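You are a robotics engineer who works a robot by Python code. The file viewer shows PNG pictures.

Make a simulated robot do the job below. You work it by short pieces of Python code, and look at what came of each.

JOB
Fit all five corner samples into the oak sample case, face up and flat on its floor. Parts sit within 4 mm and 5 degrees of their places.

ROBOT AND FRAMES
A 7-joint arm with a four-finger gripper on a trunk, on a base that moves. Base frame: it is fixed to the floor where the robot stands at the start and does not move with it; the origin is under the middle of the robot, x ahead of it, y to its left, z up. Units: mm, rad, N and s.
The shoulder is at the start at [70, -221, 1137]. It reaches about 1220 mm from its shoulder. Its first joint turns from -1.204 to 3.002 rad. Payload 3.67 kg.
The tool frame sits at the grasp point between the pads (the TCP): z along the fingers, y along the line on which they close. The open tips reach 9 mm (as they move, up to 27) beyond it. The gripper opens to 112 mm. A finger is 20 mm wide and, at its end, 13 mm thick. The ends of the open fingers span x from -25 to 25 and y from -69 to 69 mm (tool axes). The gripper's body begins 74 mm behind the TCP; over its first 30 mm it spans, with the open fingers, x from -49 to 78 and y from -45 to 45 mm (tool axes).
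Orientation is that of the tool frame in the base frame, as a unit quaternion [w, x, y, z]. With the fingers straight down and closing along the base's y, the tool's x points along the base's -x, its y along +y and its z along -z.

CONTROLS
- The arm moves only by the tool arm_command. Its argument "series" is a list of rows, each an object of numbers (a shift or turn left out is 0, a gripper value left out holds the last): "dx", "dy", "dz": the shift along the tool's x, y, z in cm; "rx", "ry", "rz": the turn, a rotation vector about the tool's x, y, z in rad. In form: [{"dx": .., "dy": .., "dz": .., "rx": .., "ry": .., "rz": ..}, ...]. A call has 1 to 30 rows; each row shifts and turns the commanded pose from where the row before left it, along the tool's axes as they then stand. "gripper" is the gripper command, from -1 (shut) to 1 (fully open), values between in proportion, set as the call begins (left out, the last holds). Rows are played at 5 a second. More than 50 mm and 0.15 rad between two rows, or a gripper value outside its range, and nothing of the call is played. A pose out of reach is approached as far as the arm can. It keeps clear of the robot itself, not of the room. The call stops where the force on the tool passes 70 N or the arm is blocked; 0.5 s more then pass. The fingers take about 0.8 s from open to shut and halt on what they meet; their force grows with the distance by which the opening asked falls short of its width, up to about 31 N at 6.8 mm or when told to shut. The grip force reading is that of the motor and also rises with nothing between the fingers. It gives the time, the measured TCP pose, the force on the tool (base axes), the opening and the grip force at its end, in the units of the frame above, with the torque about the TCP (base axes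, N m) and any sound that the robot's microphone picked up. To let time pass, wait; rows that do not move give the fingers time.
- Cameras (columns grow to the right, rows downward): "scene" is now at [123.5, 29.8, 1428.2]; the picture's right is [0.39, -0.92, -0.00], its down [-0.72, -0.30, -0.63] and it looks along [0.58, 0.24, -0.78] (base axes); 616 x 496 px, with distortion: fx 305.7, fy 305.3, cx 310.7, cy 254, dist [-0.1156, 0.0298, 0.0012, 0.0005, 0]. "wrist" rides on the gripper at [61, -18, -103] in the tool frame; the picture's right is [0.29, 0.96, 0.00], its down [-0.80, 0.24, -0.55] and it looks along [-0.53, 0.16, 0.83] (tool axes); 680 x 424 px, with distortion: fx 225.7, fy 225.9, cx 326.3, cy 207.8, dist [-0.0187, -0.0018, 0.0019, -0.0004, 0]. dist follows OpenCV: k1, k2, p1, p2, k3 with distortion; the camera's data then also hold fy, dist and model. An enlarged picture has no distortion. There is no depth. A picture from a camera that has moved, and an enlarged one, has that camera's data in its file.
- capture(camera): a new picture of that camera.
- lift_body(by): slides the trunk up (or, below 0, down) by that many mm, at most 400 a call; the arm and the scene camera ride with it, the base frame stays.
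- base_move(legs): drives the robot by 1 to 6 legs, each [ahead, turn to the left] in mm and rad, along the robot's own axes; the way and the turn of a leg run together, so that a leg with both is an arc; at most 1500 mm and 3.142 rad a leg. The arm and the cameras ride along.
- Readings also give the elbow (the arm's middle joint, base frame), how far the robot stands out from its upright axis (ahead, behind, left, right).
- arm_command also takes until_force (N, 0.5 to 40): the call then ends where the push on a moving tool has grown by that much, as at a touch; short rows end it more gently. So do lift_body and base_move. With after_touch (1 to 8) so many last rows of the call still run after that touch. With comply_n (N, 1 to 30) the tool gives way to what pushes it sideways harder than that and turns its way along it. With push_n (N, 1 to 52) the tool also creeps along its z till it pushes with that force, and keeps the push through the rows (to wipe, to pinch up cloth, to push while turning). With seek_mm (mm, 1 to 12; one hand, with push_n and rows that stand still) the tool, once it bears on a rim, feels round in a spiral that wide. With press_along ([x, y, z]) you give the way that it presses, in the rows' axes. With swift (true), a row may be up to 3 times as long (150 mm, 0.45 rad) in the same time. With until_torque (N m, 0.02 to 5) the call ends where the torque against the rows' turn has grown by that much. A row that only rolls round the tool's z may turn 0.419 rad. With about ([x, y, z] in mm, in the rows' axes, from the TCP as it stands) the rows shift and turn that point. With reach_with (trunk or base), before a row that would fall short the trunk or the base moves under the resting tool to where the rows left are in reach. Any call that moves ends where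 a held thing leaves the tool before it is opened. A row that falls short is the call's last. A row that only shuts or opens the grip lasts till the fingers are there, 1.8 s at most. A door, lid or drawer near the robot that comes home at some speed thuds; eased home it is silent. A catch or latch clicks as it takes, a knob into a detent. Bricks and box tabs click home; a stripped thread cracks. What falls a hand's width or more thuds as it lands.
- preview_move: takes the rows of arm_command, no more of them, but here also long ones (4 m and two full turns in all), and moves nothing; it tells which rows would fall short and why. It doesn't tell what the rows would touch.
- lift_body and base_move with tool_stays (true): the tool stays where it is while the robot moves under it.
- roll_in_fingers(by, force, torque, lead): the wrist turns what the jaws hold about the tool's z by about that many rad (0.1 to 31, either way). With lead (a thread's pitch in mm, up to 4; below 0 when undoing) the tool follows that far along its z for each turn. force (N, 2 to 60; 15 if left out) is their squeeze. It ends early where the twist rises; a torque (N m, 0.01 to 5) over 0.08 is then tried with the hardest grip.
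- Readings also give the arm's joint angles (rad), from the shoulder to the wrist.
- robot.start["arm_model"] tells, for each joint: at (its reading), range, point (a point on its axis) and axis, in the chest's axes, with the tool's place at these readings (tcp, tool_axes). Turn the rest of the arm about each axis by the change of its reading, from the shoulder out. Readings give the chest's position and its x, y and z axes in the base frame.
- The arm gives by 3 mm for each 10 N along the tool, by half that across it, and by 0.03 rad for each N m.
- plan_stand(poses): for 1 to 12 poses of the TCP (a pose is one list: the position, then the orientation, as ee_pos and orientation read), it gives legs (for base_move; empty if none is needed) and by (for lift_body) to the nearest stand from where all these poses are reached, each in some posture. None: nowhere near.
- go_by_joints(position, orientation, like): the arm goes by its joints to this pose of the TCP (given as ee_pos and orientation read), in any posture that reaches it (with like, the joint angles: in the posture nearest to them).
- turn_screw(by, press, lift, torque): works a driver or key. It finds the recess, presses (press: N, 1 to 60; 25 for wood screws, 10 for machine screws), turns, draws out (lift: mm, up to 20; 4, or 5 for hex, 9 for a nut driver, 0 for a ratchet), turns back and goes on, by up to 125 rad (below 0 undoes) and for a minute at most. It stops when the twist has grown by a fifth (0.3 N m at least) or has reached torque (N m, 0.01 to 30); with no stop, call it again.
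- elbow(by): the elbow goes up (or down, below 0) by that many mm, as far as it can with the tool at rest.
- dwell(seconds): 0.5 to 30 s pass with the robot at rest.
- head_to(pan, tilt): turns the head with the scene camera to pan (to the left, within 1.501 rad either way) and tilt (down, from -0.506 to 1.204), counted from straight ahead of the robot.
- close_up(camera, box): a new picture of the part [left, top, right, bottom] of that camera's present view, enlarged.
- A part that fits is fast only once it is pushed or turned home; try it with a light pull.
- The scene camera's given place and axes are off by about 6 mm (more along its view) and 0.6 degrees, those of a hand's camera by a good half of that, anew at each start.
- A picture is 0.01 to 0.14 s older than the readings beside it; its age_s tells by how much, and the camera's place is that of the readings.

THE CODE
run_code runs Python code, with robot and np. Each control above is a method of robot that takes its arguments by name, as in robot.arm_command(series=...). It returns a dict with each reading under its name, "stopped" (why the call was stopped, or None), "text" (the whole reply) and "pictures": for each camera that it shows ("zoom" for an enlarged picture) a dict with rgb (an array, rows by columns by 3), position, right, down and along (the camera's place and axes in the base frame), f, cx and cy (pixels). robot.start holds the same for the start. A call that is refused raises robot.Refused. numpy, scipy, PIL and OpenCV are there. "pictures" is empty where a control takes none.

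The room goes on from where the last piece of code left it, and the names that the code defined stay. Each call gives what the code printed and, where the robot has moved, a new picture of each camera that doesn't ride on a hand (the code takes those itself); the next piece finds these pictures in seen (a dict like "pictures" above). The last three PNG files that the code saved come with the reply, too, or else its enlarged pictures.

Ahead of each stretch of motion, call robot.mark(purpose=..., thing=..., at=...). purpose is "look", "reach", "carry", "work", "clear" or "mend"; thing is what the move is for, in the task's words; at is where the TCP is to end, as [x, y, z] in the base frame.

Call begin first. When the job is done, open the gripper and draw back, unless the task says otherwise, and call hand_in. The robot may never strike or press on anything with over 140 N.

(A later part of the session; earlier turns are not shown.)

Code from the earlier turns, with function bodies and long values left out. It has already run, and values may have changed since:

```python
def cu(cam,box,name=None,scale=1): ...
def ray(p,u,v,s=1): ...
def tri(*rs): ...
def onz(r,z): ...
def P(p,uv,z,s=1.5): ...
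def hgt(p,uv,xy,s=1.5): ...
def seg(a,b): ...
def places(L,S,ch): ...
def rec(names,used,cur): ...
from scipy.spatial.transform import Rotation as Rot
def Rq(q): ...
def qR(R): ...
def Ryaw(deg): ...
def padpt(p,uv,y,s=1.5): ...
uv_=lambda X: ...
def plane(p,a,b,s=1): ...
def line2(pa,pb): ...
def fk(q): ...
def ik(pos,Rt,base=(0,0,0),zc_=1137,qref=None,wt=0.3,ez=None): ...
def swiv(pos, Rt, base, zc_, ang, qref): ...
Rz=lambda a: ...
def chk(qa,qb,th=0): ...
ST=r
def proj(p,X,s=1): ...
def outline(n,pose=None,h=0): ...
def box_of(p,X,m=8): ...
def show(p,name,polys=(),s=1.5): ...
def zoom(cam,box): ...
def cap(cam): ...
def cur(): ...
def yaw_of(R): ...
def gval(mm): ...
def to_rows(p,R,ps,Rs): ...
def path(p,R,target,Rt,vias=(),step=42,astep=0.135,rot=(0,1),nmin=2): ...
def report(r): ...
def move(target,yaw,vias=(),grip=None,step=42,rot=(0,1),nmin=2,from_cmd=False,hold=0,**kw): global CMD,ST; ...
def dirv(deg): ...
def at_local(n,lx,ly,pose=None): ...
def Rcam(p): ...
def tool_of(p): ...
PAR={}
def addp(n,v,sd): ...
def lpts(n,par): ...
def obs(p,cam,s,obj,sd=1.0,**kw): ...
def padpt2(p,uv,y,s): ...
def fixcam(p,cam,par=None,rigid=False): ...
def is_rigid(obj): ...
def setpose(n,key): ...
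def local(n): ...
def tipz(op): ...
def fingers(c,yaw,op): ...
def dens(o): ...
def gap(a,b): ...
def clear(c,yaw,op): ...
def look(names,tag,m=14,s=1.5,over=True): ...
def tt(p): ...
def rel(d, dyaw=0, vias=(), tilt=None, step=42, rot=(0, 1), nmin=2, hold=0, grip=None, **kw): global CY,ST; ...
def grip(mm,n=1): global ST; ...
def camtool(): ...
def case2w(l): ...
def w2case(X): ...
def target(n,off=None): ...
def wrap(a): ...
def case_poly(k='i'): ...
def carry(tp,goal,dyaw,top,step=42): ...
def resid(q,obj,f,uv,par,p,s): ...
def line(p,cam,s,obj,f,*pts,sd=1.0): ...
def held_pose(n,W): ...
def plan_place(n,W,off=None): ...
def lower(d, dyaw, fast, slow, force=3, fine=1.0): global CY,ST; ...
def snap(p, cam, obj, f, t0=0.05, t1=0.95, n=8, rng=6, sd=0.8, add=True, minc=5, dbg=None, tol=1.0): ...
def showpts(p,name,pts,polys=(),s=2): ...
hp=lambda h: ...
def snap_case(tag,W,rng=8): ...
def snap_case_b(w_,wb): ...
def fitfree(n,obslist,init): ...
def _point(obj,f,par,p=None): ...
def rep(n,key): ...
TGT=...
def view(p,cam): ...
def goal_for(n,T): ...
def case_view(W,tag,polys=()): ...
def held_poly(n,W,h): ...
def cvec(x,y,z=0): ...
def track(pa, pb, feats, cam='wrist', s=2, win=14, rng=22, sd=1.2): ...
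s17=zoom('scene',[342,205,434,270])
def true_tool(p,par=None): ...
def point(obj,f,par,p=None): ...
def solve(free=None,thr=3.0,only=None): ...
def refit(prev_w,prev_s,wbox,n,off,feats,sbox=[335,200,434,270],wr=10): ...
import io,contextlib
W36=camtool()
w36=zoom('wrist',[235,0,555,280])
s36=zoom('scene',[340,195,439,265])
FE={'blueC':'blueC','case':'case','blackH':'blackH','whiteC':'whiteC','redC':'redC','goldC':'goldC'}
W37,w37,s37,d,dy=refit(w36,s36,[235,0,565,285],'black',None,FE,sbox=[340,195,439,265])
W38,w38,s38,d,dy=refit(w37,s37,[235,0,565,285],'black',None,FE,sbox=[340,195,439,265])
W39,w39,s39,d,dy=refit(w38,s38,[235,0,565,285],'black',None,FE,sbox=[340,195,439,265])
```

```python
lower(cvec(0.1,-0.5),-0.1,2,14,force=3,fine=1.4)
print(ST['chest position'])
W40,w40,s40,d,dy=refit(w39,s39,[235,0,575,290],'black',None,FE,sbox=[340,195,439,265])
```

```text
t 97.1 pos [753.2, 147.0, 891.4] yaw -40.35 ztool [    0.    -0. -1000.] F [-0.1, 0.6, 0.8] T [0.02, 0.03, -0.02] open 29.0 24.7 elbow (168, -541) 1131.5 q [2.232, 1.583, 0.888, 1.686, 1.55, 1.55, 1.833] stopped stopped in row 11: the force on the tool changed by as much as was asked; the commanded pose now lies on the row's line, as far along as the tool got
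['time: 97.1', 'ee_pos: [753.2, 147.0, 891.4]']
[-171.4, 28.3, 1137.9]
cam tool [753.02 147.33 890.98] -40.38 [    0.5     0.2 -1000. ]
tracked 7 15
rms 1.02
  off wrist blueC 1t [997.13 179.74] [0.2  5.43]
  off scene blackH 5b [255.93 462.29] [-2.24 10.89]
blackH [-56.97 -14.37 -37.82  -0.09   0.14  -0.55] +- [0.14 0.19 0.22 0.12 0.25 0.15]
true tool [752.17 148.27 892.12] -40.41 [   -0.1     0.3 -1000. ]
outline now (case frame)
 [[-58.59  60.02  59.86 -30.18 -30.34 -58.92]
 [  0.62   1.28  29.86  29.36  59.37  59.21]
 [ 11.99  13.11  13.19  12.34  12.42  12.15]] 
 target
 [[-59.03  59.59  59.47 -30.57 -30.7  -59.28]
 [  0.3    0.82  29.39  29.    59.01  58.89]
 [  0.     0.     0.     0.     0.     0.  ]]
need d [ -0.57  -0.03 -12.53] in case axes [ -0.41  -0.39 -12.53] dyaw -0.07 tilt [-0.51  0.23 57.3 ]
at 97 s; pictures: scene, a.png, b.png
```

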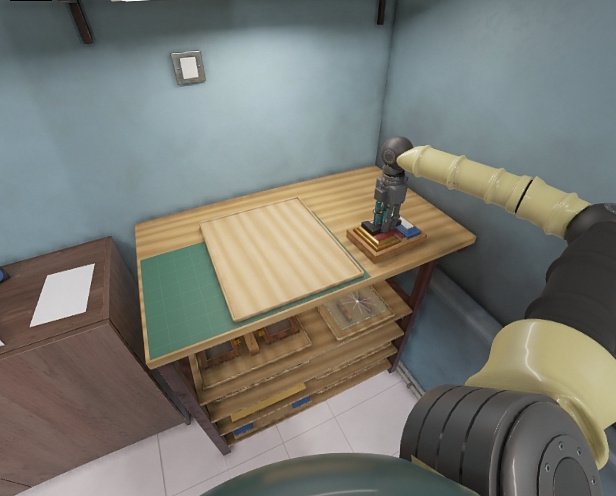

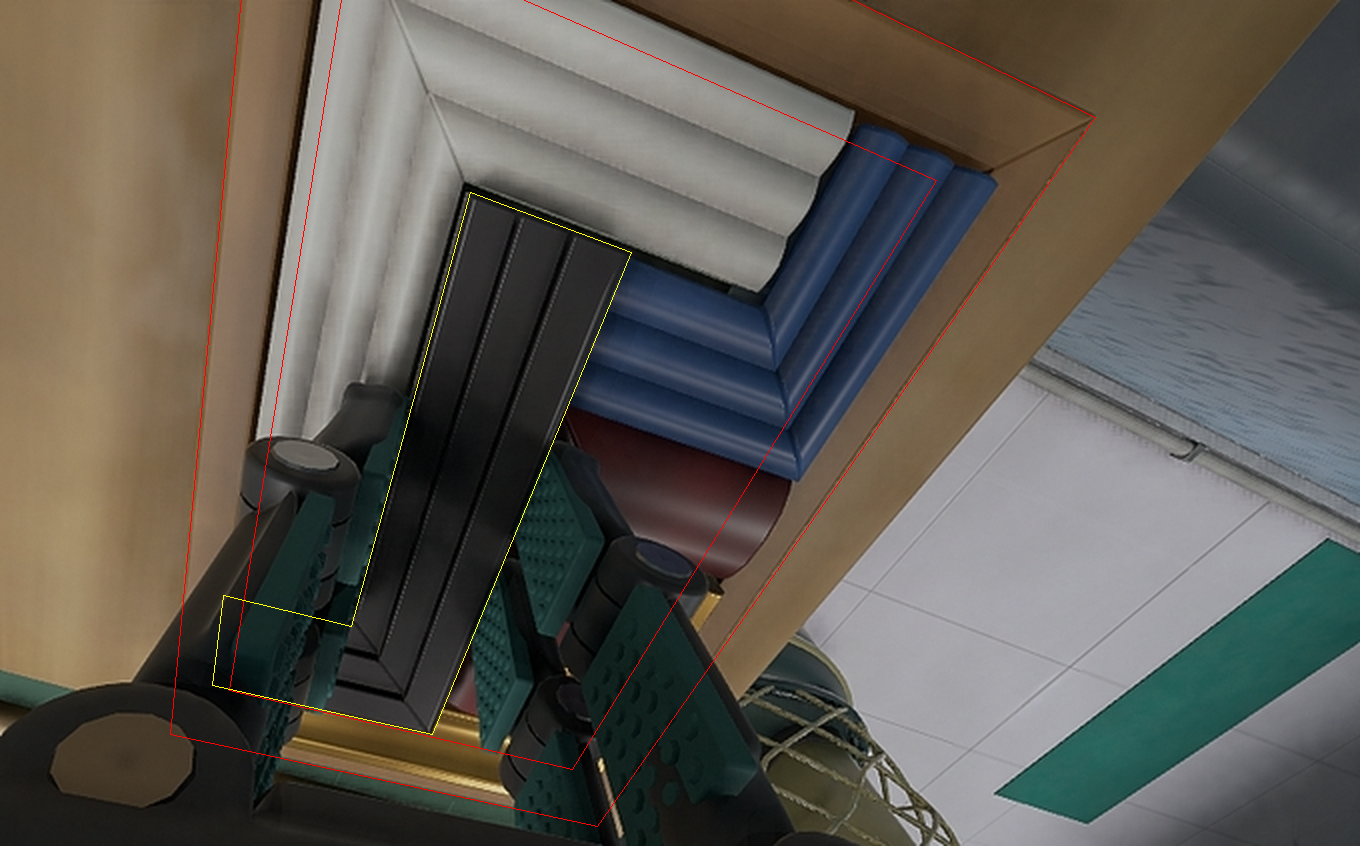

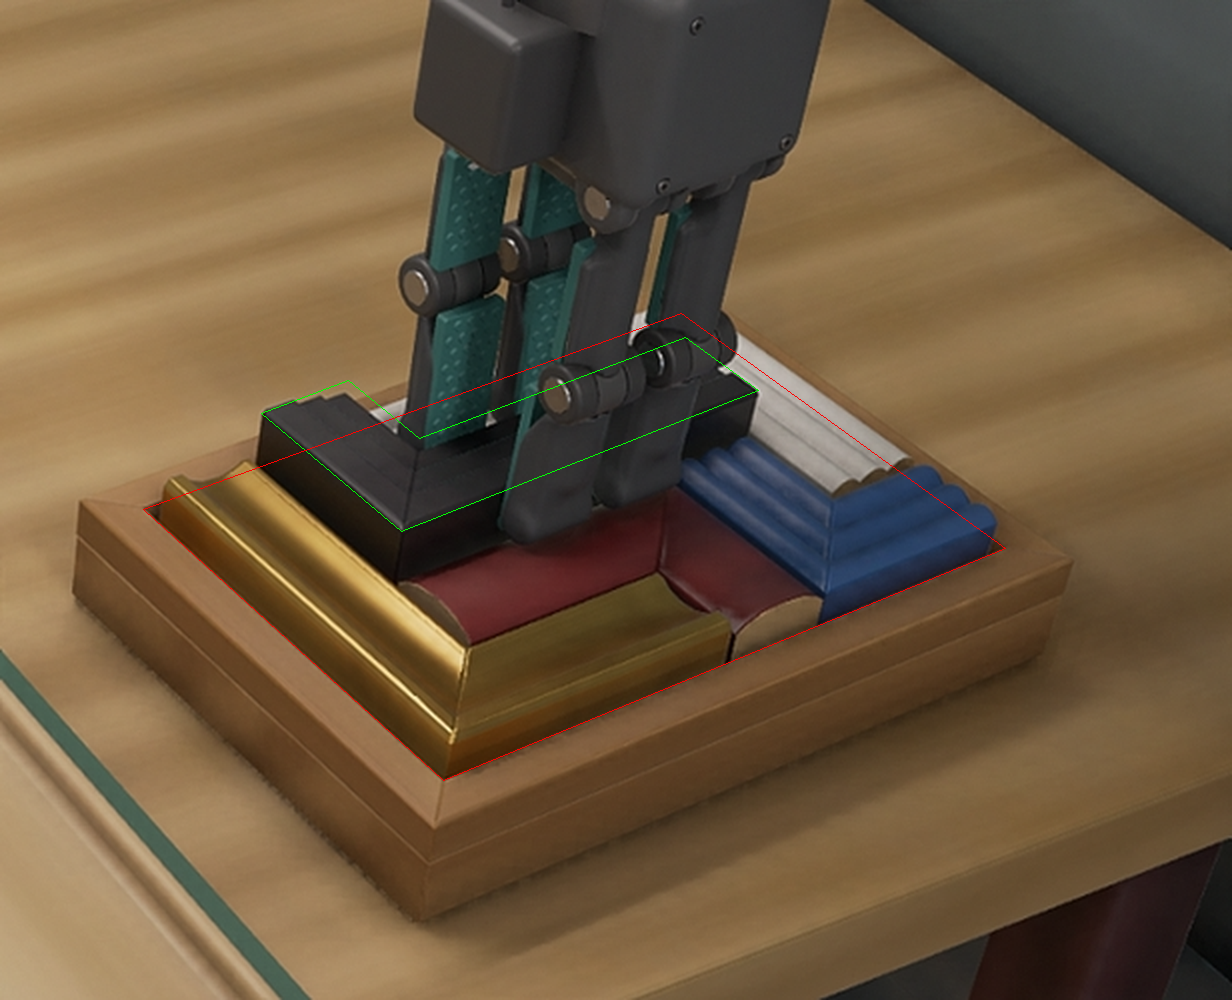

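```python
robot.mark(purpose='clear',thing='black corner sample',at=[752,148,892])
grip(39,2)
W41=camtool(); w41=zoom('wrist',[235,0,575,290]); show(w41,'a.png',s=2); s41=zoom('scene',[340,195,439,265]); show(s41,'b.png',s=2)
print(ST['text'])
```

```text
t 98.4 pos [753.7, 148.0, 890.8] yaw -40.35 ztool [   -1.2     2.6 -1000. ] F [0.0, -1.1, 1.7] T [0.01, -0.03, 0.02] open 39.0 0.0 elbow (170, -543) 1133.8 q [2.231, 1.58, 0.887, 1.684, 1.55, 1.548, 1.833] stopped None
mean force [-0.32, -0.12, 0.2]
cam tool [753.38 147.08 891.77] -40.22 [   -0.2     2.3 -1000. ]
time: 98.4
ee_pos: [753.7, 148.0, 890.8]
orientation: [-0.001, 0.939, -0.345, -0.001]
ft_force: [0.0, -1.1, 1.7]
mean force: [-0.32, -0.12, 0.2]
torque: [0.01, -0.03, 0.02]
opening: 39.0
finger_force: 0.0
joint angles: [2.231, 1.58, 0.887, 1.684, 1.55, 1.548, 1.833]
elbow: [504.5, -263.4, 1133.8]
joints allow a turn about the tool's z of: [1.047, -4.712]
trunk travel left (down, up): [-584.0, 256.0]
robot x, y, heading: [-180.8, 32.7, 1.024]
stands out: [628.0, 280.0, 300.0, 832.0]
chest position: [-171.0, 27.9, 1138.0]
chest axes: [[0.5207, 0.8538, -0.0001], [-0.8537, 0.5206, 0.0131], [0.0112, -0.0068, 0.9999]]
head pan, tilt: [-0.682, 0.719]
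at 98 s; pictures: scene, a.png, b.png
```

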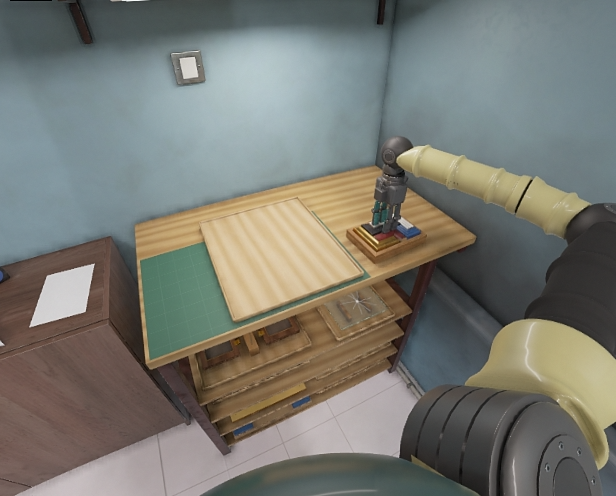

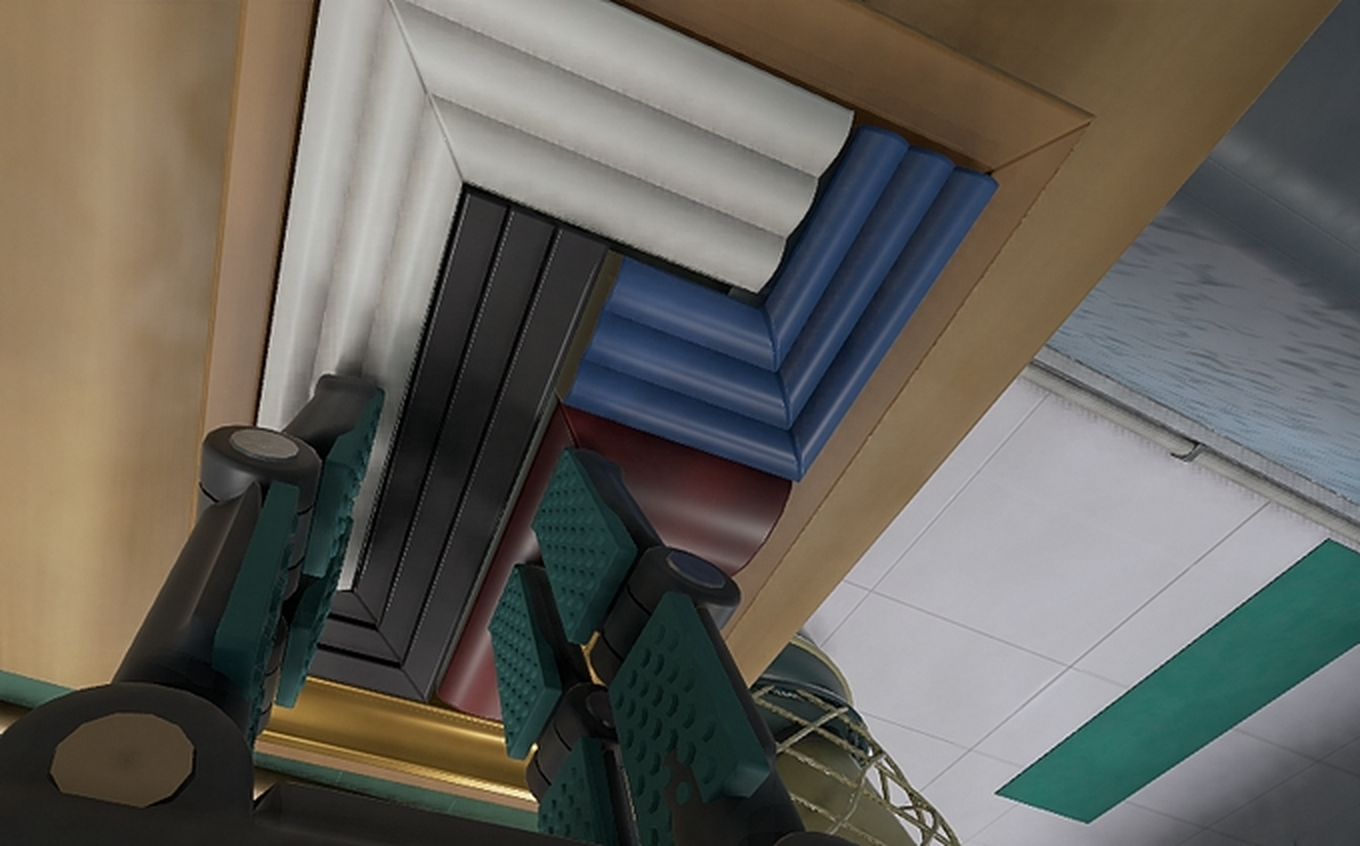

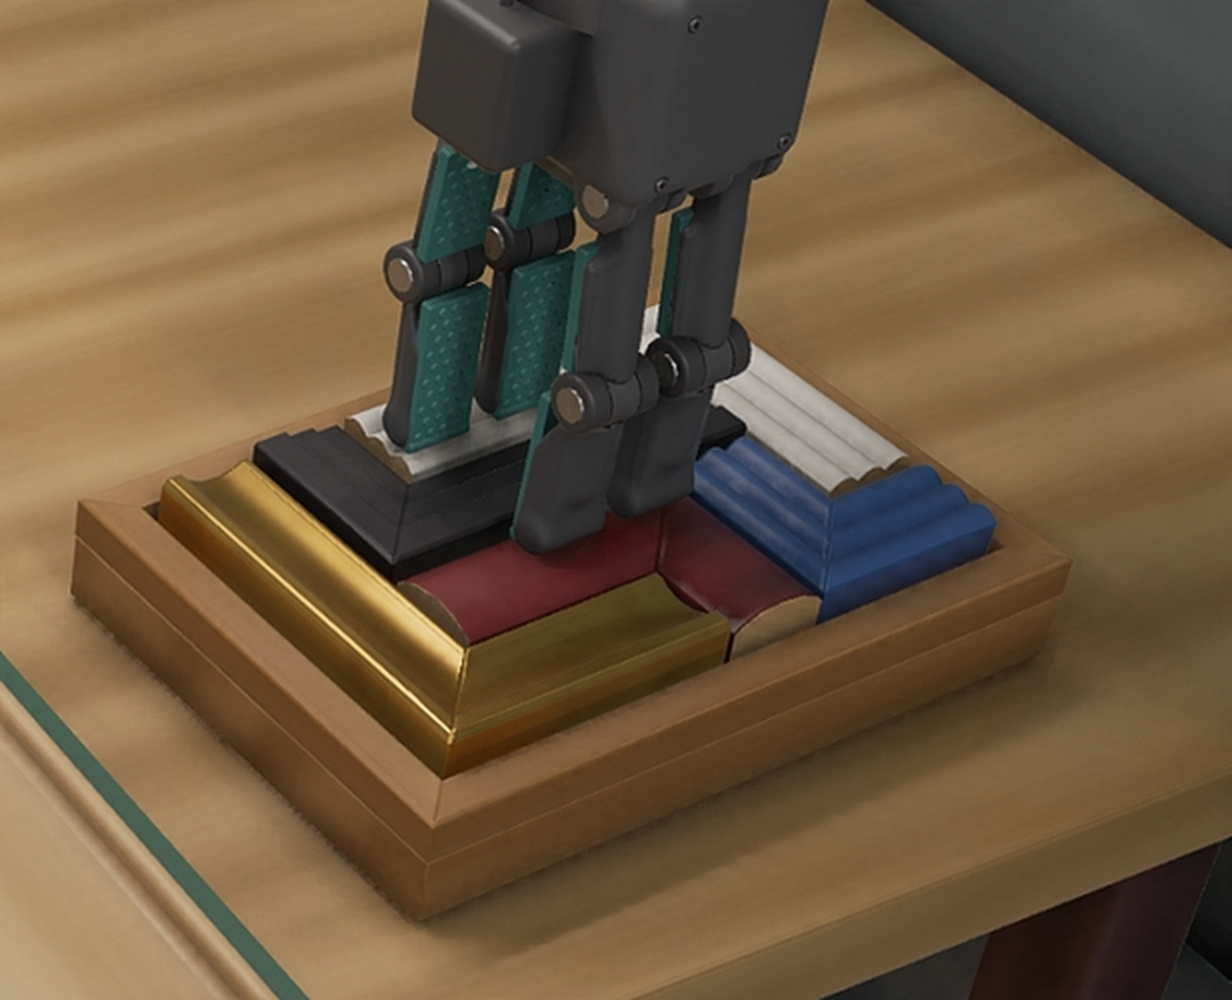

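```python
with contextlib.redirect_stdout(io.StringIO()):
    track(w40,w41,{'blueC':'blueC','case':'case','whiteC':'whiteC'},win=7,rng=10); track(s40,s41,{'blueC':'blueC','case':'case','goldC':'goldC','whiteC':'whiteC'},cam='scene',win=6,rng=8)
solve(free=[view(W41,'wrist'),view(s41,'scene')])
x=fitfree('black',[(w41,'wrist',2,{'1t':(610,247),'0t':(428,702)}),(s41,'scene',2,{'0t':(394,573),'5t':(253,447),'1t':(748,429)})],target('black'))
print(w2case(Rot.from_euler('ZXY',x[3:],degrees=True).apply(np.c_[lpts('black',PAR),np.zeros(6)])+x[:3]).T)
```

```text
rms 1.01
  off wrist blueC 1t [998.04 180.68] [-0.61  5.94]
rms 1.4 case frame [-58.68   1.8   -1.25] ang 0.4620525088601184 [ 2.18 -0.7 ] +- [0.24 0.2  0.31 0.16 0.53 0.23]
[[-58.68  59.92  59.69 -30.34 -30.58 -59.16]
 [  1.8    2.7   31.26  30.57  60.56  60.35]
 [ -1.25   0.2    1.28   0.19   1.33   0.98]]
at 98 s; pictures: none, as the robot has not moved
```

```python
tp,tR=true_tool(W41); CY=yaw_of(tR); d=np.array([-10,25,130.])
robot.mark(purpose='clear',thing='sample case',at=list(tp+d))
rel(d,0,vias=[[0,0,70]],step=35,grip=1.0)
W42=camtool(); w42=zoom('wrist',box_of(fixcam(W42,'wrist'),np.r_[case_poly('o'),case_poly('b')],8)); show(w42,'a.png',s=2)
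s42=zoom('scene',[342,205,434,268]); show(s42,'b.png',s=2)
```

```text
6 rows; d [-10.  25. 130.] 0
t 100.7 pos [745.0, 171.7, 1019.8] yaw -40.39 ztool [   -2.4     5.1 -1000. ] F [-0.3, -0.7, 0.1] T [-0.03, -0.02, -0.01] open 112.1 0.0 elbow (193, -538) 1163.0 q [2.342, 1.518, 0.976, 1.655, 1.618, 1.742, 1.857] stopped None
cam tool [ 745.15  171.72 1021.32] -40.39 [   -1.2     2.  -1000. ]
at 101 s; pictures: scene, a.png, b.png
```

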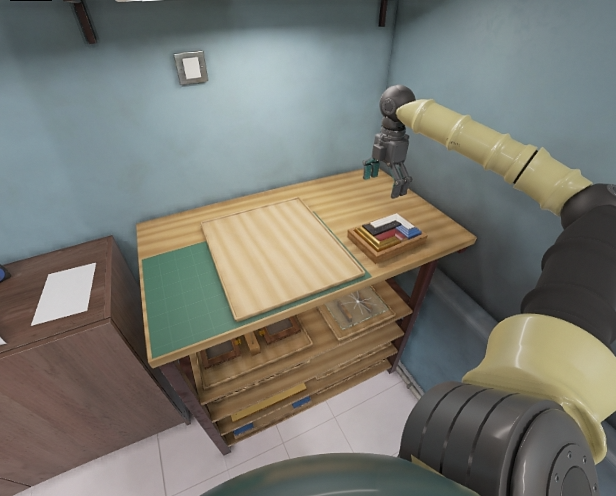

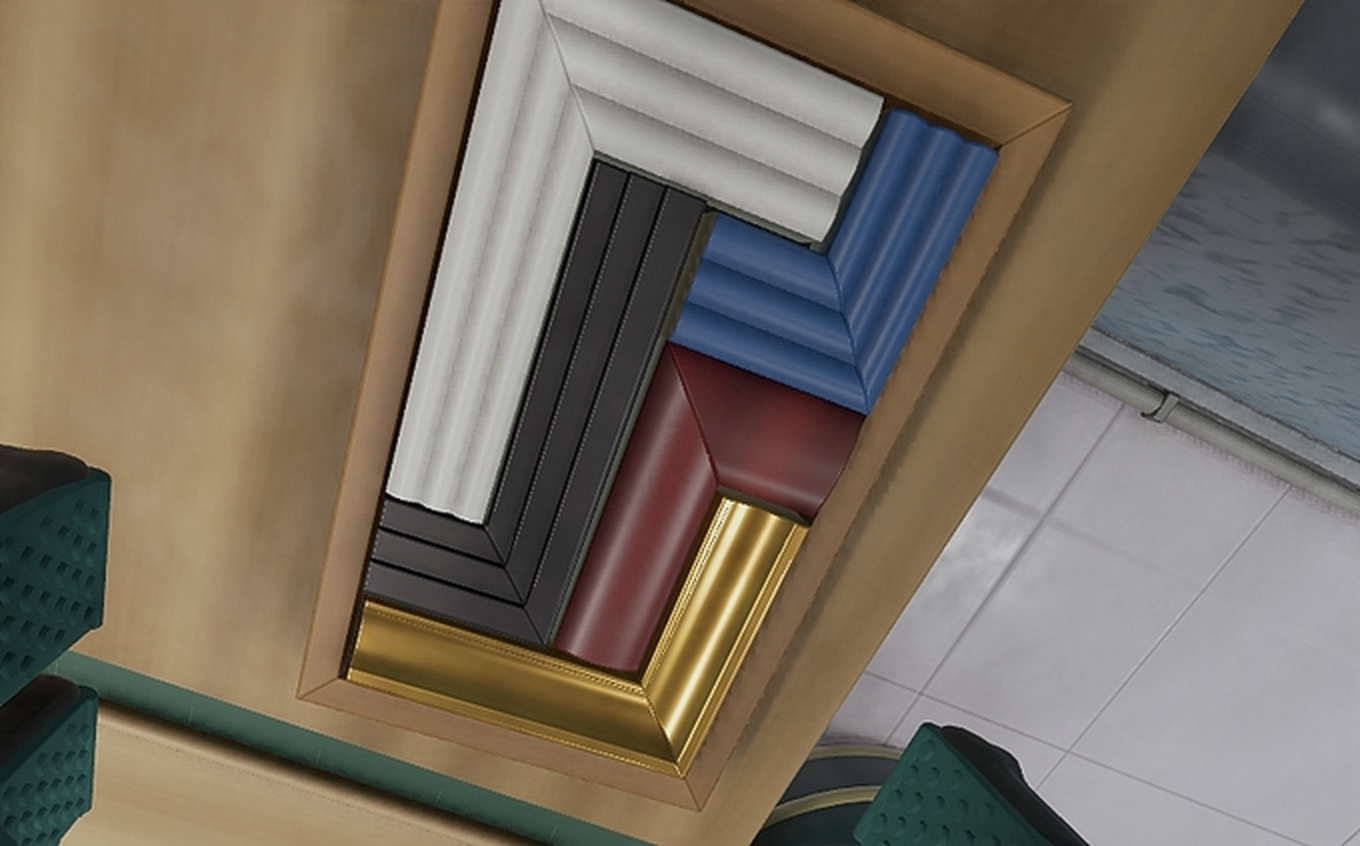

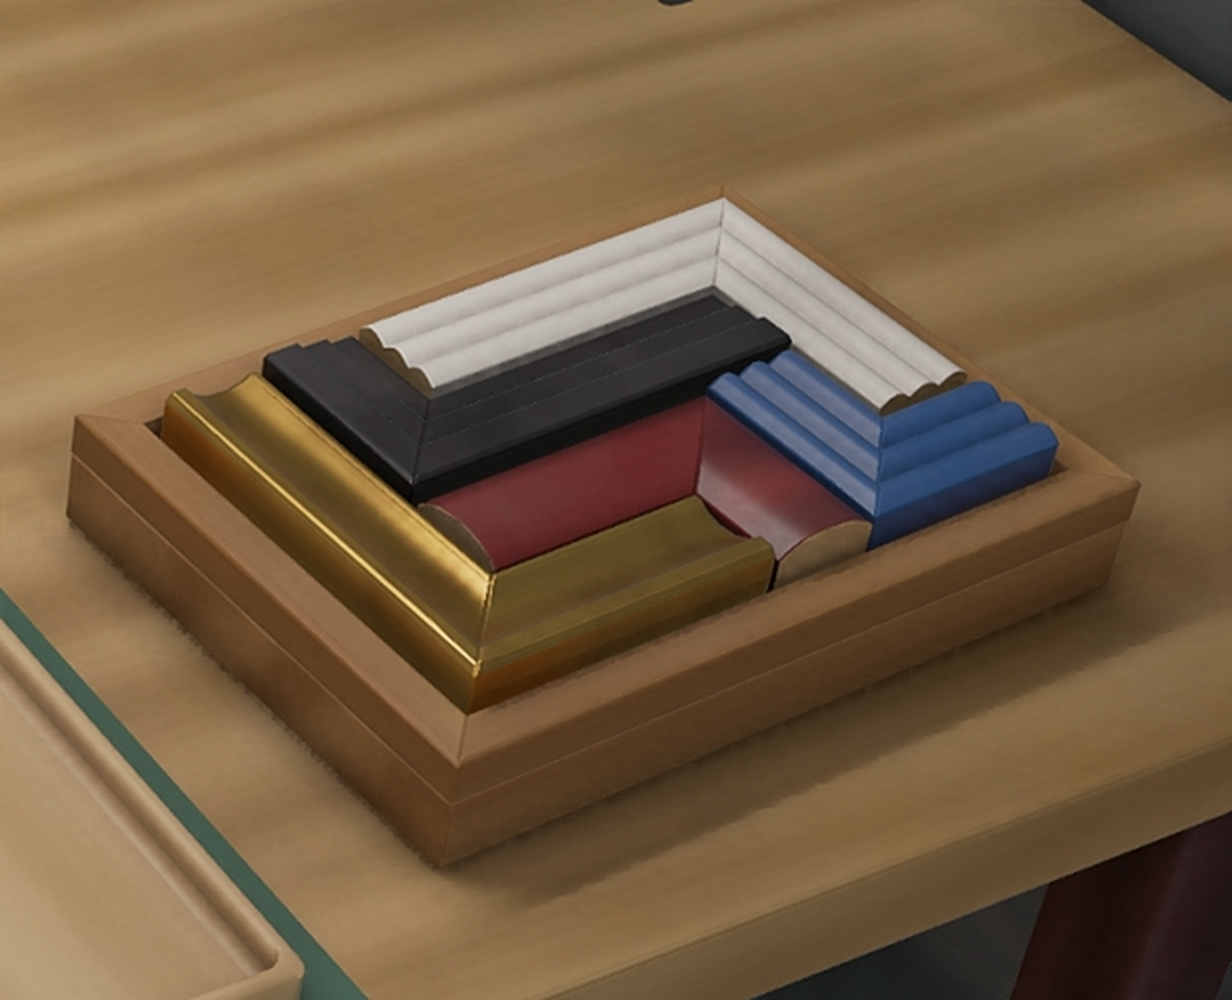

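```python
obs(w42,'wrist',2,'case',1.4,_1o=(1073,105),_0o=(698,812),_3o=(297,697),_3i=(339,679),_0i=(684,778),_1i=(1001,149))
obs(s42,'scene',2,'case',1.3,_0o=(457,764),_1o=(1141,484),_2o=(724,183),_3o=(76,415),_0i=(467,715),_3i=(145,422),_0b=(442,867),_3b=(66,518),_1b=(1108,582))
solve(free=[view(W42,'wrist'),view(s42,'scene')]); print(PAR[view(W42,'wrist')],PAR[view(s42,'scene')])
FW={'white':{'3t':(594,151),'4t':(822,242),'5t':(885,97),'2t':(482,523),'1t':(386,492)},
'blue':{'1t':(999,151),'0t':(866,414),'3t':(827,253),'4t':(719,213),'5t':(671,343)},
'red':{'3t':(720,486),'5t':(863,416),'1t':(553,648),'2t':(637,668),'0t':(668,344)},
'gold':{'0t':(681,776),'1t':(346,680),'3t':(645,685),'5t':(809,526),'4t':(722,495),'2t':(365,600)},
'black':{'1t':(707,204),'2t':(596,158),'3t':(485,526),'0t':(549,647),'5t':(365,598)}}
FS={'black':{'0t':(412,488),'5t':(263,359),'1t':(792,340),'2t':(712,290),'3t':(430,398),'4t':(356,337)},
'white':{'0t':(723,197),'1t':(360,331),'2t':(432,388),'3t':(715,286),'4t':(880,411),'5t':(967,378)},
'gold':{'0t':(475,677),'1t':(164,402),'5t':(774,555)},
'blue':{'1t':(1059,441),'0t':(875,513),'5t':(706,393),'3t':(879,416)},
'red':{'5t':(871,523),'4t':(777,561),'1t':(418,507),'3t':(697,492)}}
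TGT['black']=((1,2),0,(0,0))
for n in FW:
    with contextlib.redirect_stdout(io.StringIO()): x=fitfree(n,[(w42,'wrist',2,FW[n]),(s42,'scene',2,FS[n])],target(n))
    X=w2case(Rot.from_euler('ZXY',x[3:],degrees=True).apply(np.c_[lpts(n,PAR),np.zeros(6)])+x[:3]); N=w2case(outline(n,target(n,(0,0))))
    print(n,'off place',(X-N).mean(0),'corner heights',X[:,2],'turn',round(wrap(x[3]-target(n)[3]),2),'tilt',x[4:])
```

```text
rms 0.78
[-0.24  0.87  0.49 -0.07 -0.01 -0.03] [-0.35  0.22 -0.16 -0.01 -0.02  0.  ]
white off place [ 0.99  1.18 -0.4 ] corner heights [ 0.14 -0.28 -0.55 -0.23 -0.8  -0.7 ] turn -0.05 tilt [-0.54  0.2 ]
blue off place [ 0.2  -0.69 -0.77] corner heights [-0.28  0.08 -0.58 -0.76 -1.45 -1.62] turn 0.26 tilt [-1.32 -0.35]
red off place [ 1.42  0.4  -0.01] corner heights [ 2.67 -0.8  -1.93  0.42 -0.77  0.35] turn 0.04 tilt [-2.26  2.24]
gold off place [ 0.33  0.02 -0.26] corner heights [-0.62 -0.23 -0.09 -0.38 -0.08 -0.18] turn 0.02 tilt [-0.29 -0.19]
black off place [0.91 1.41 0.46] corner heights [-0.58  0.66  1.18  0.24  0.79  0.49] turn 0.35 tilt [ 1.04 -0.6 ]
at 101 s; pictures: none, as the robot has not moved
```

```python
FW['red'].pop('0t'); FW['red'].pop('5t')
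x=fitfree('red',[(w42,'wrist',2,FW['red']),(s42,'scene',2,FS['red'])],target('red'))
print(w2case(Rot.from_euler('ZXY',x[3:],degrees=True).apply(np.c_[lpts('red',PAR),np.zeros(6)])+x[:3]).T)
zz=zoom('scene',[362,220,418,256])
show(fixcam(zz,'scene'),'a.png',[(outline('red',h=15.9),'lime')],2)
show(fixcam(s17,'scene'),'b.png',[(outline('red',h=15.9),'lime')],2)
```

```text
rms 1.68 case frame [30.69 -0.48  2.36] ang 179.97535605019795 [-1.96  2.07] +- [0.33 0.37 0.96 0.3  0.9  0.62]
[[ 30.69 -57.86 -57.87   2.11   2.1   30.66]
 [ -0.48  -0.33 -28.89 -28.99 -58.99 -59.03]
 [  2.36  -0.84  -1.82   0.35  -0.68   0.35]]
at 101 s; pictures: a.png, b.png
```

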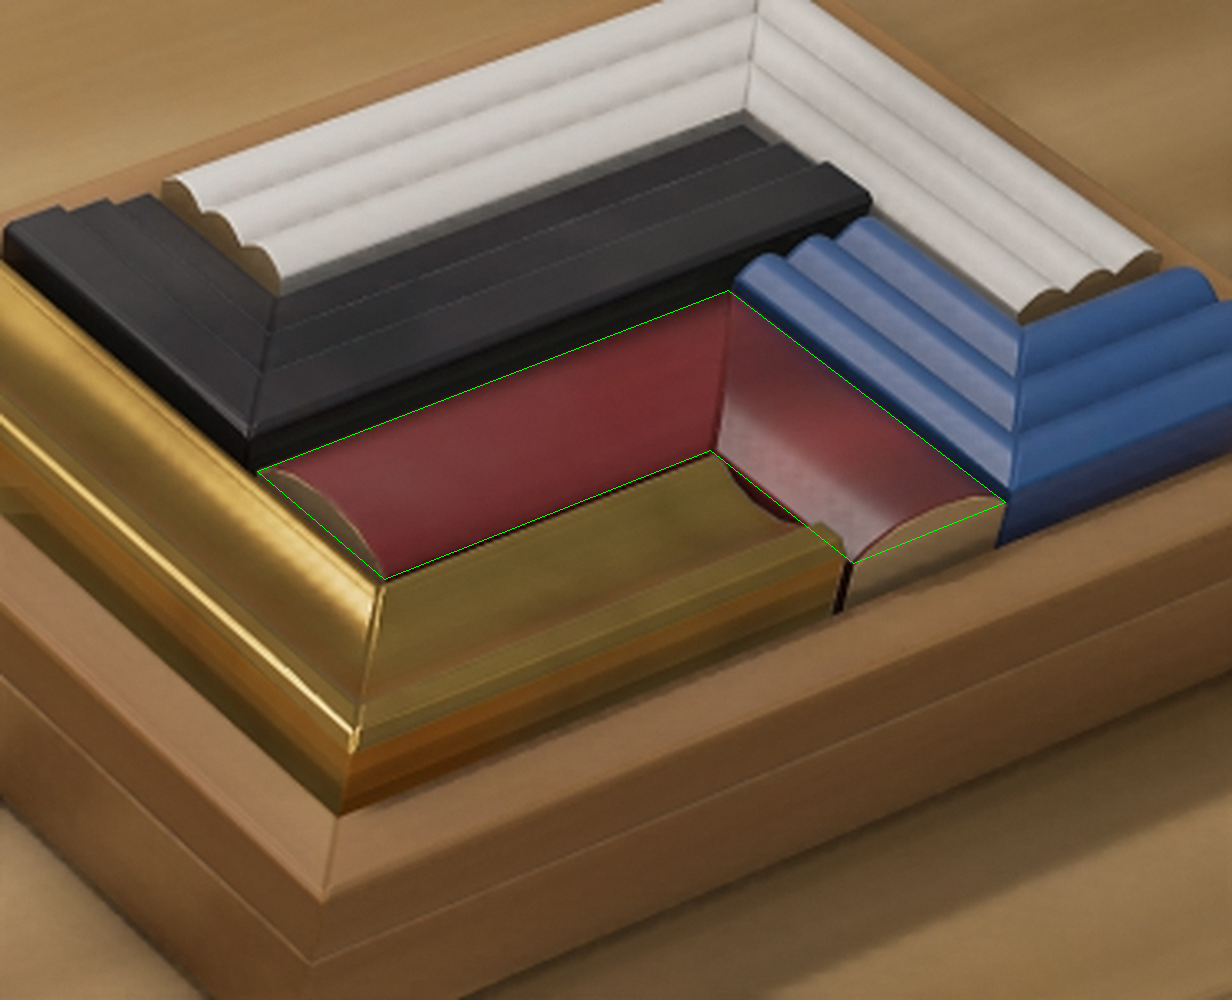

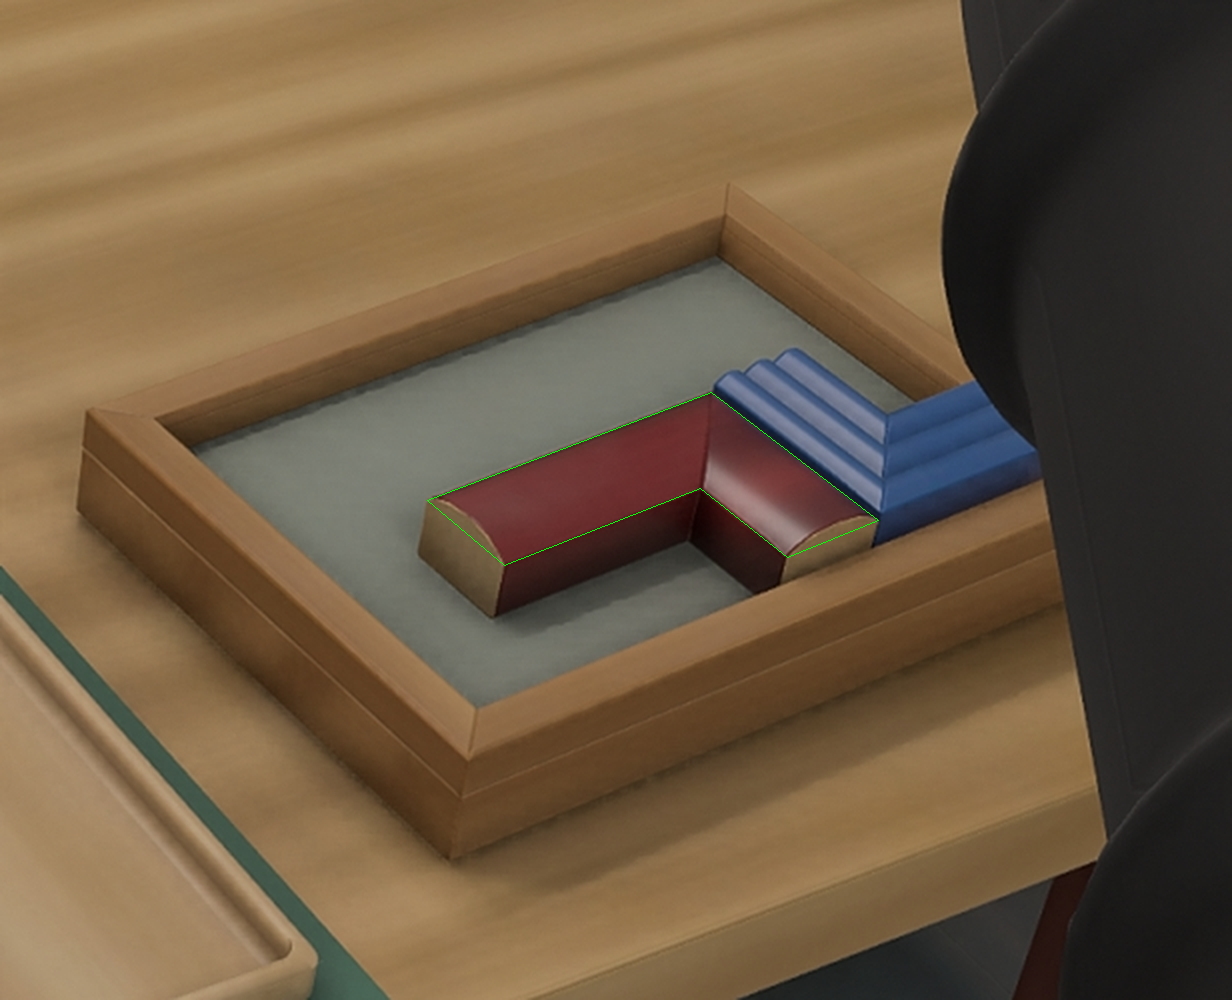

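Request:
hand_in()

```text
Handed in.
```

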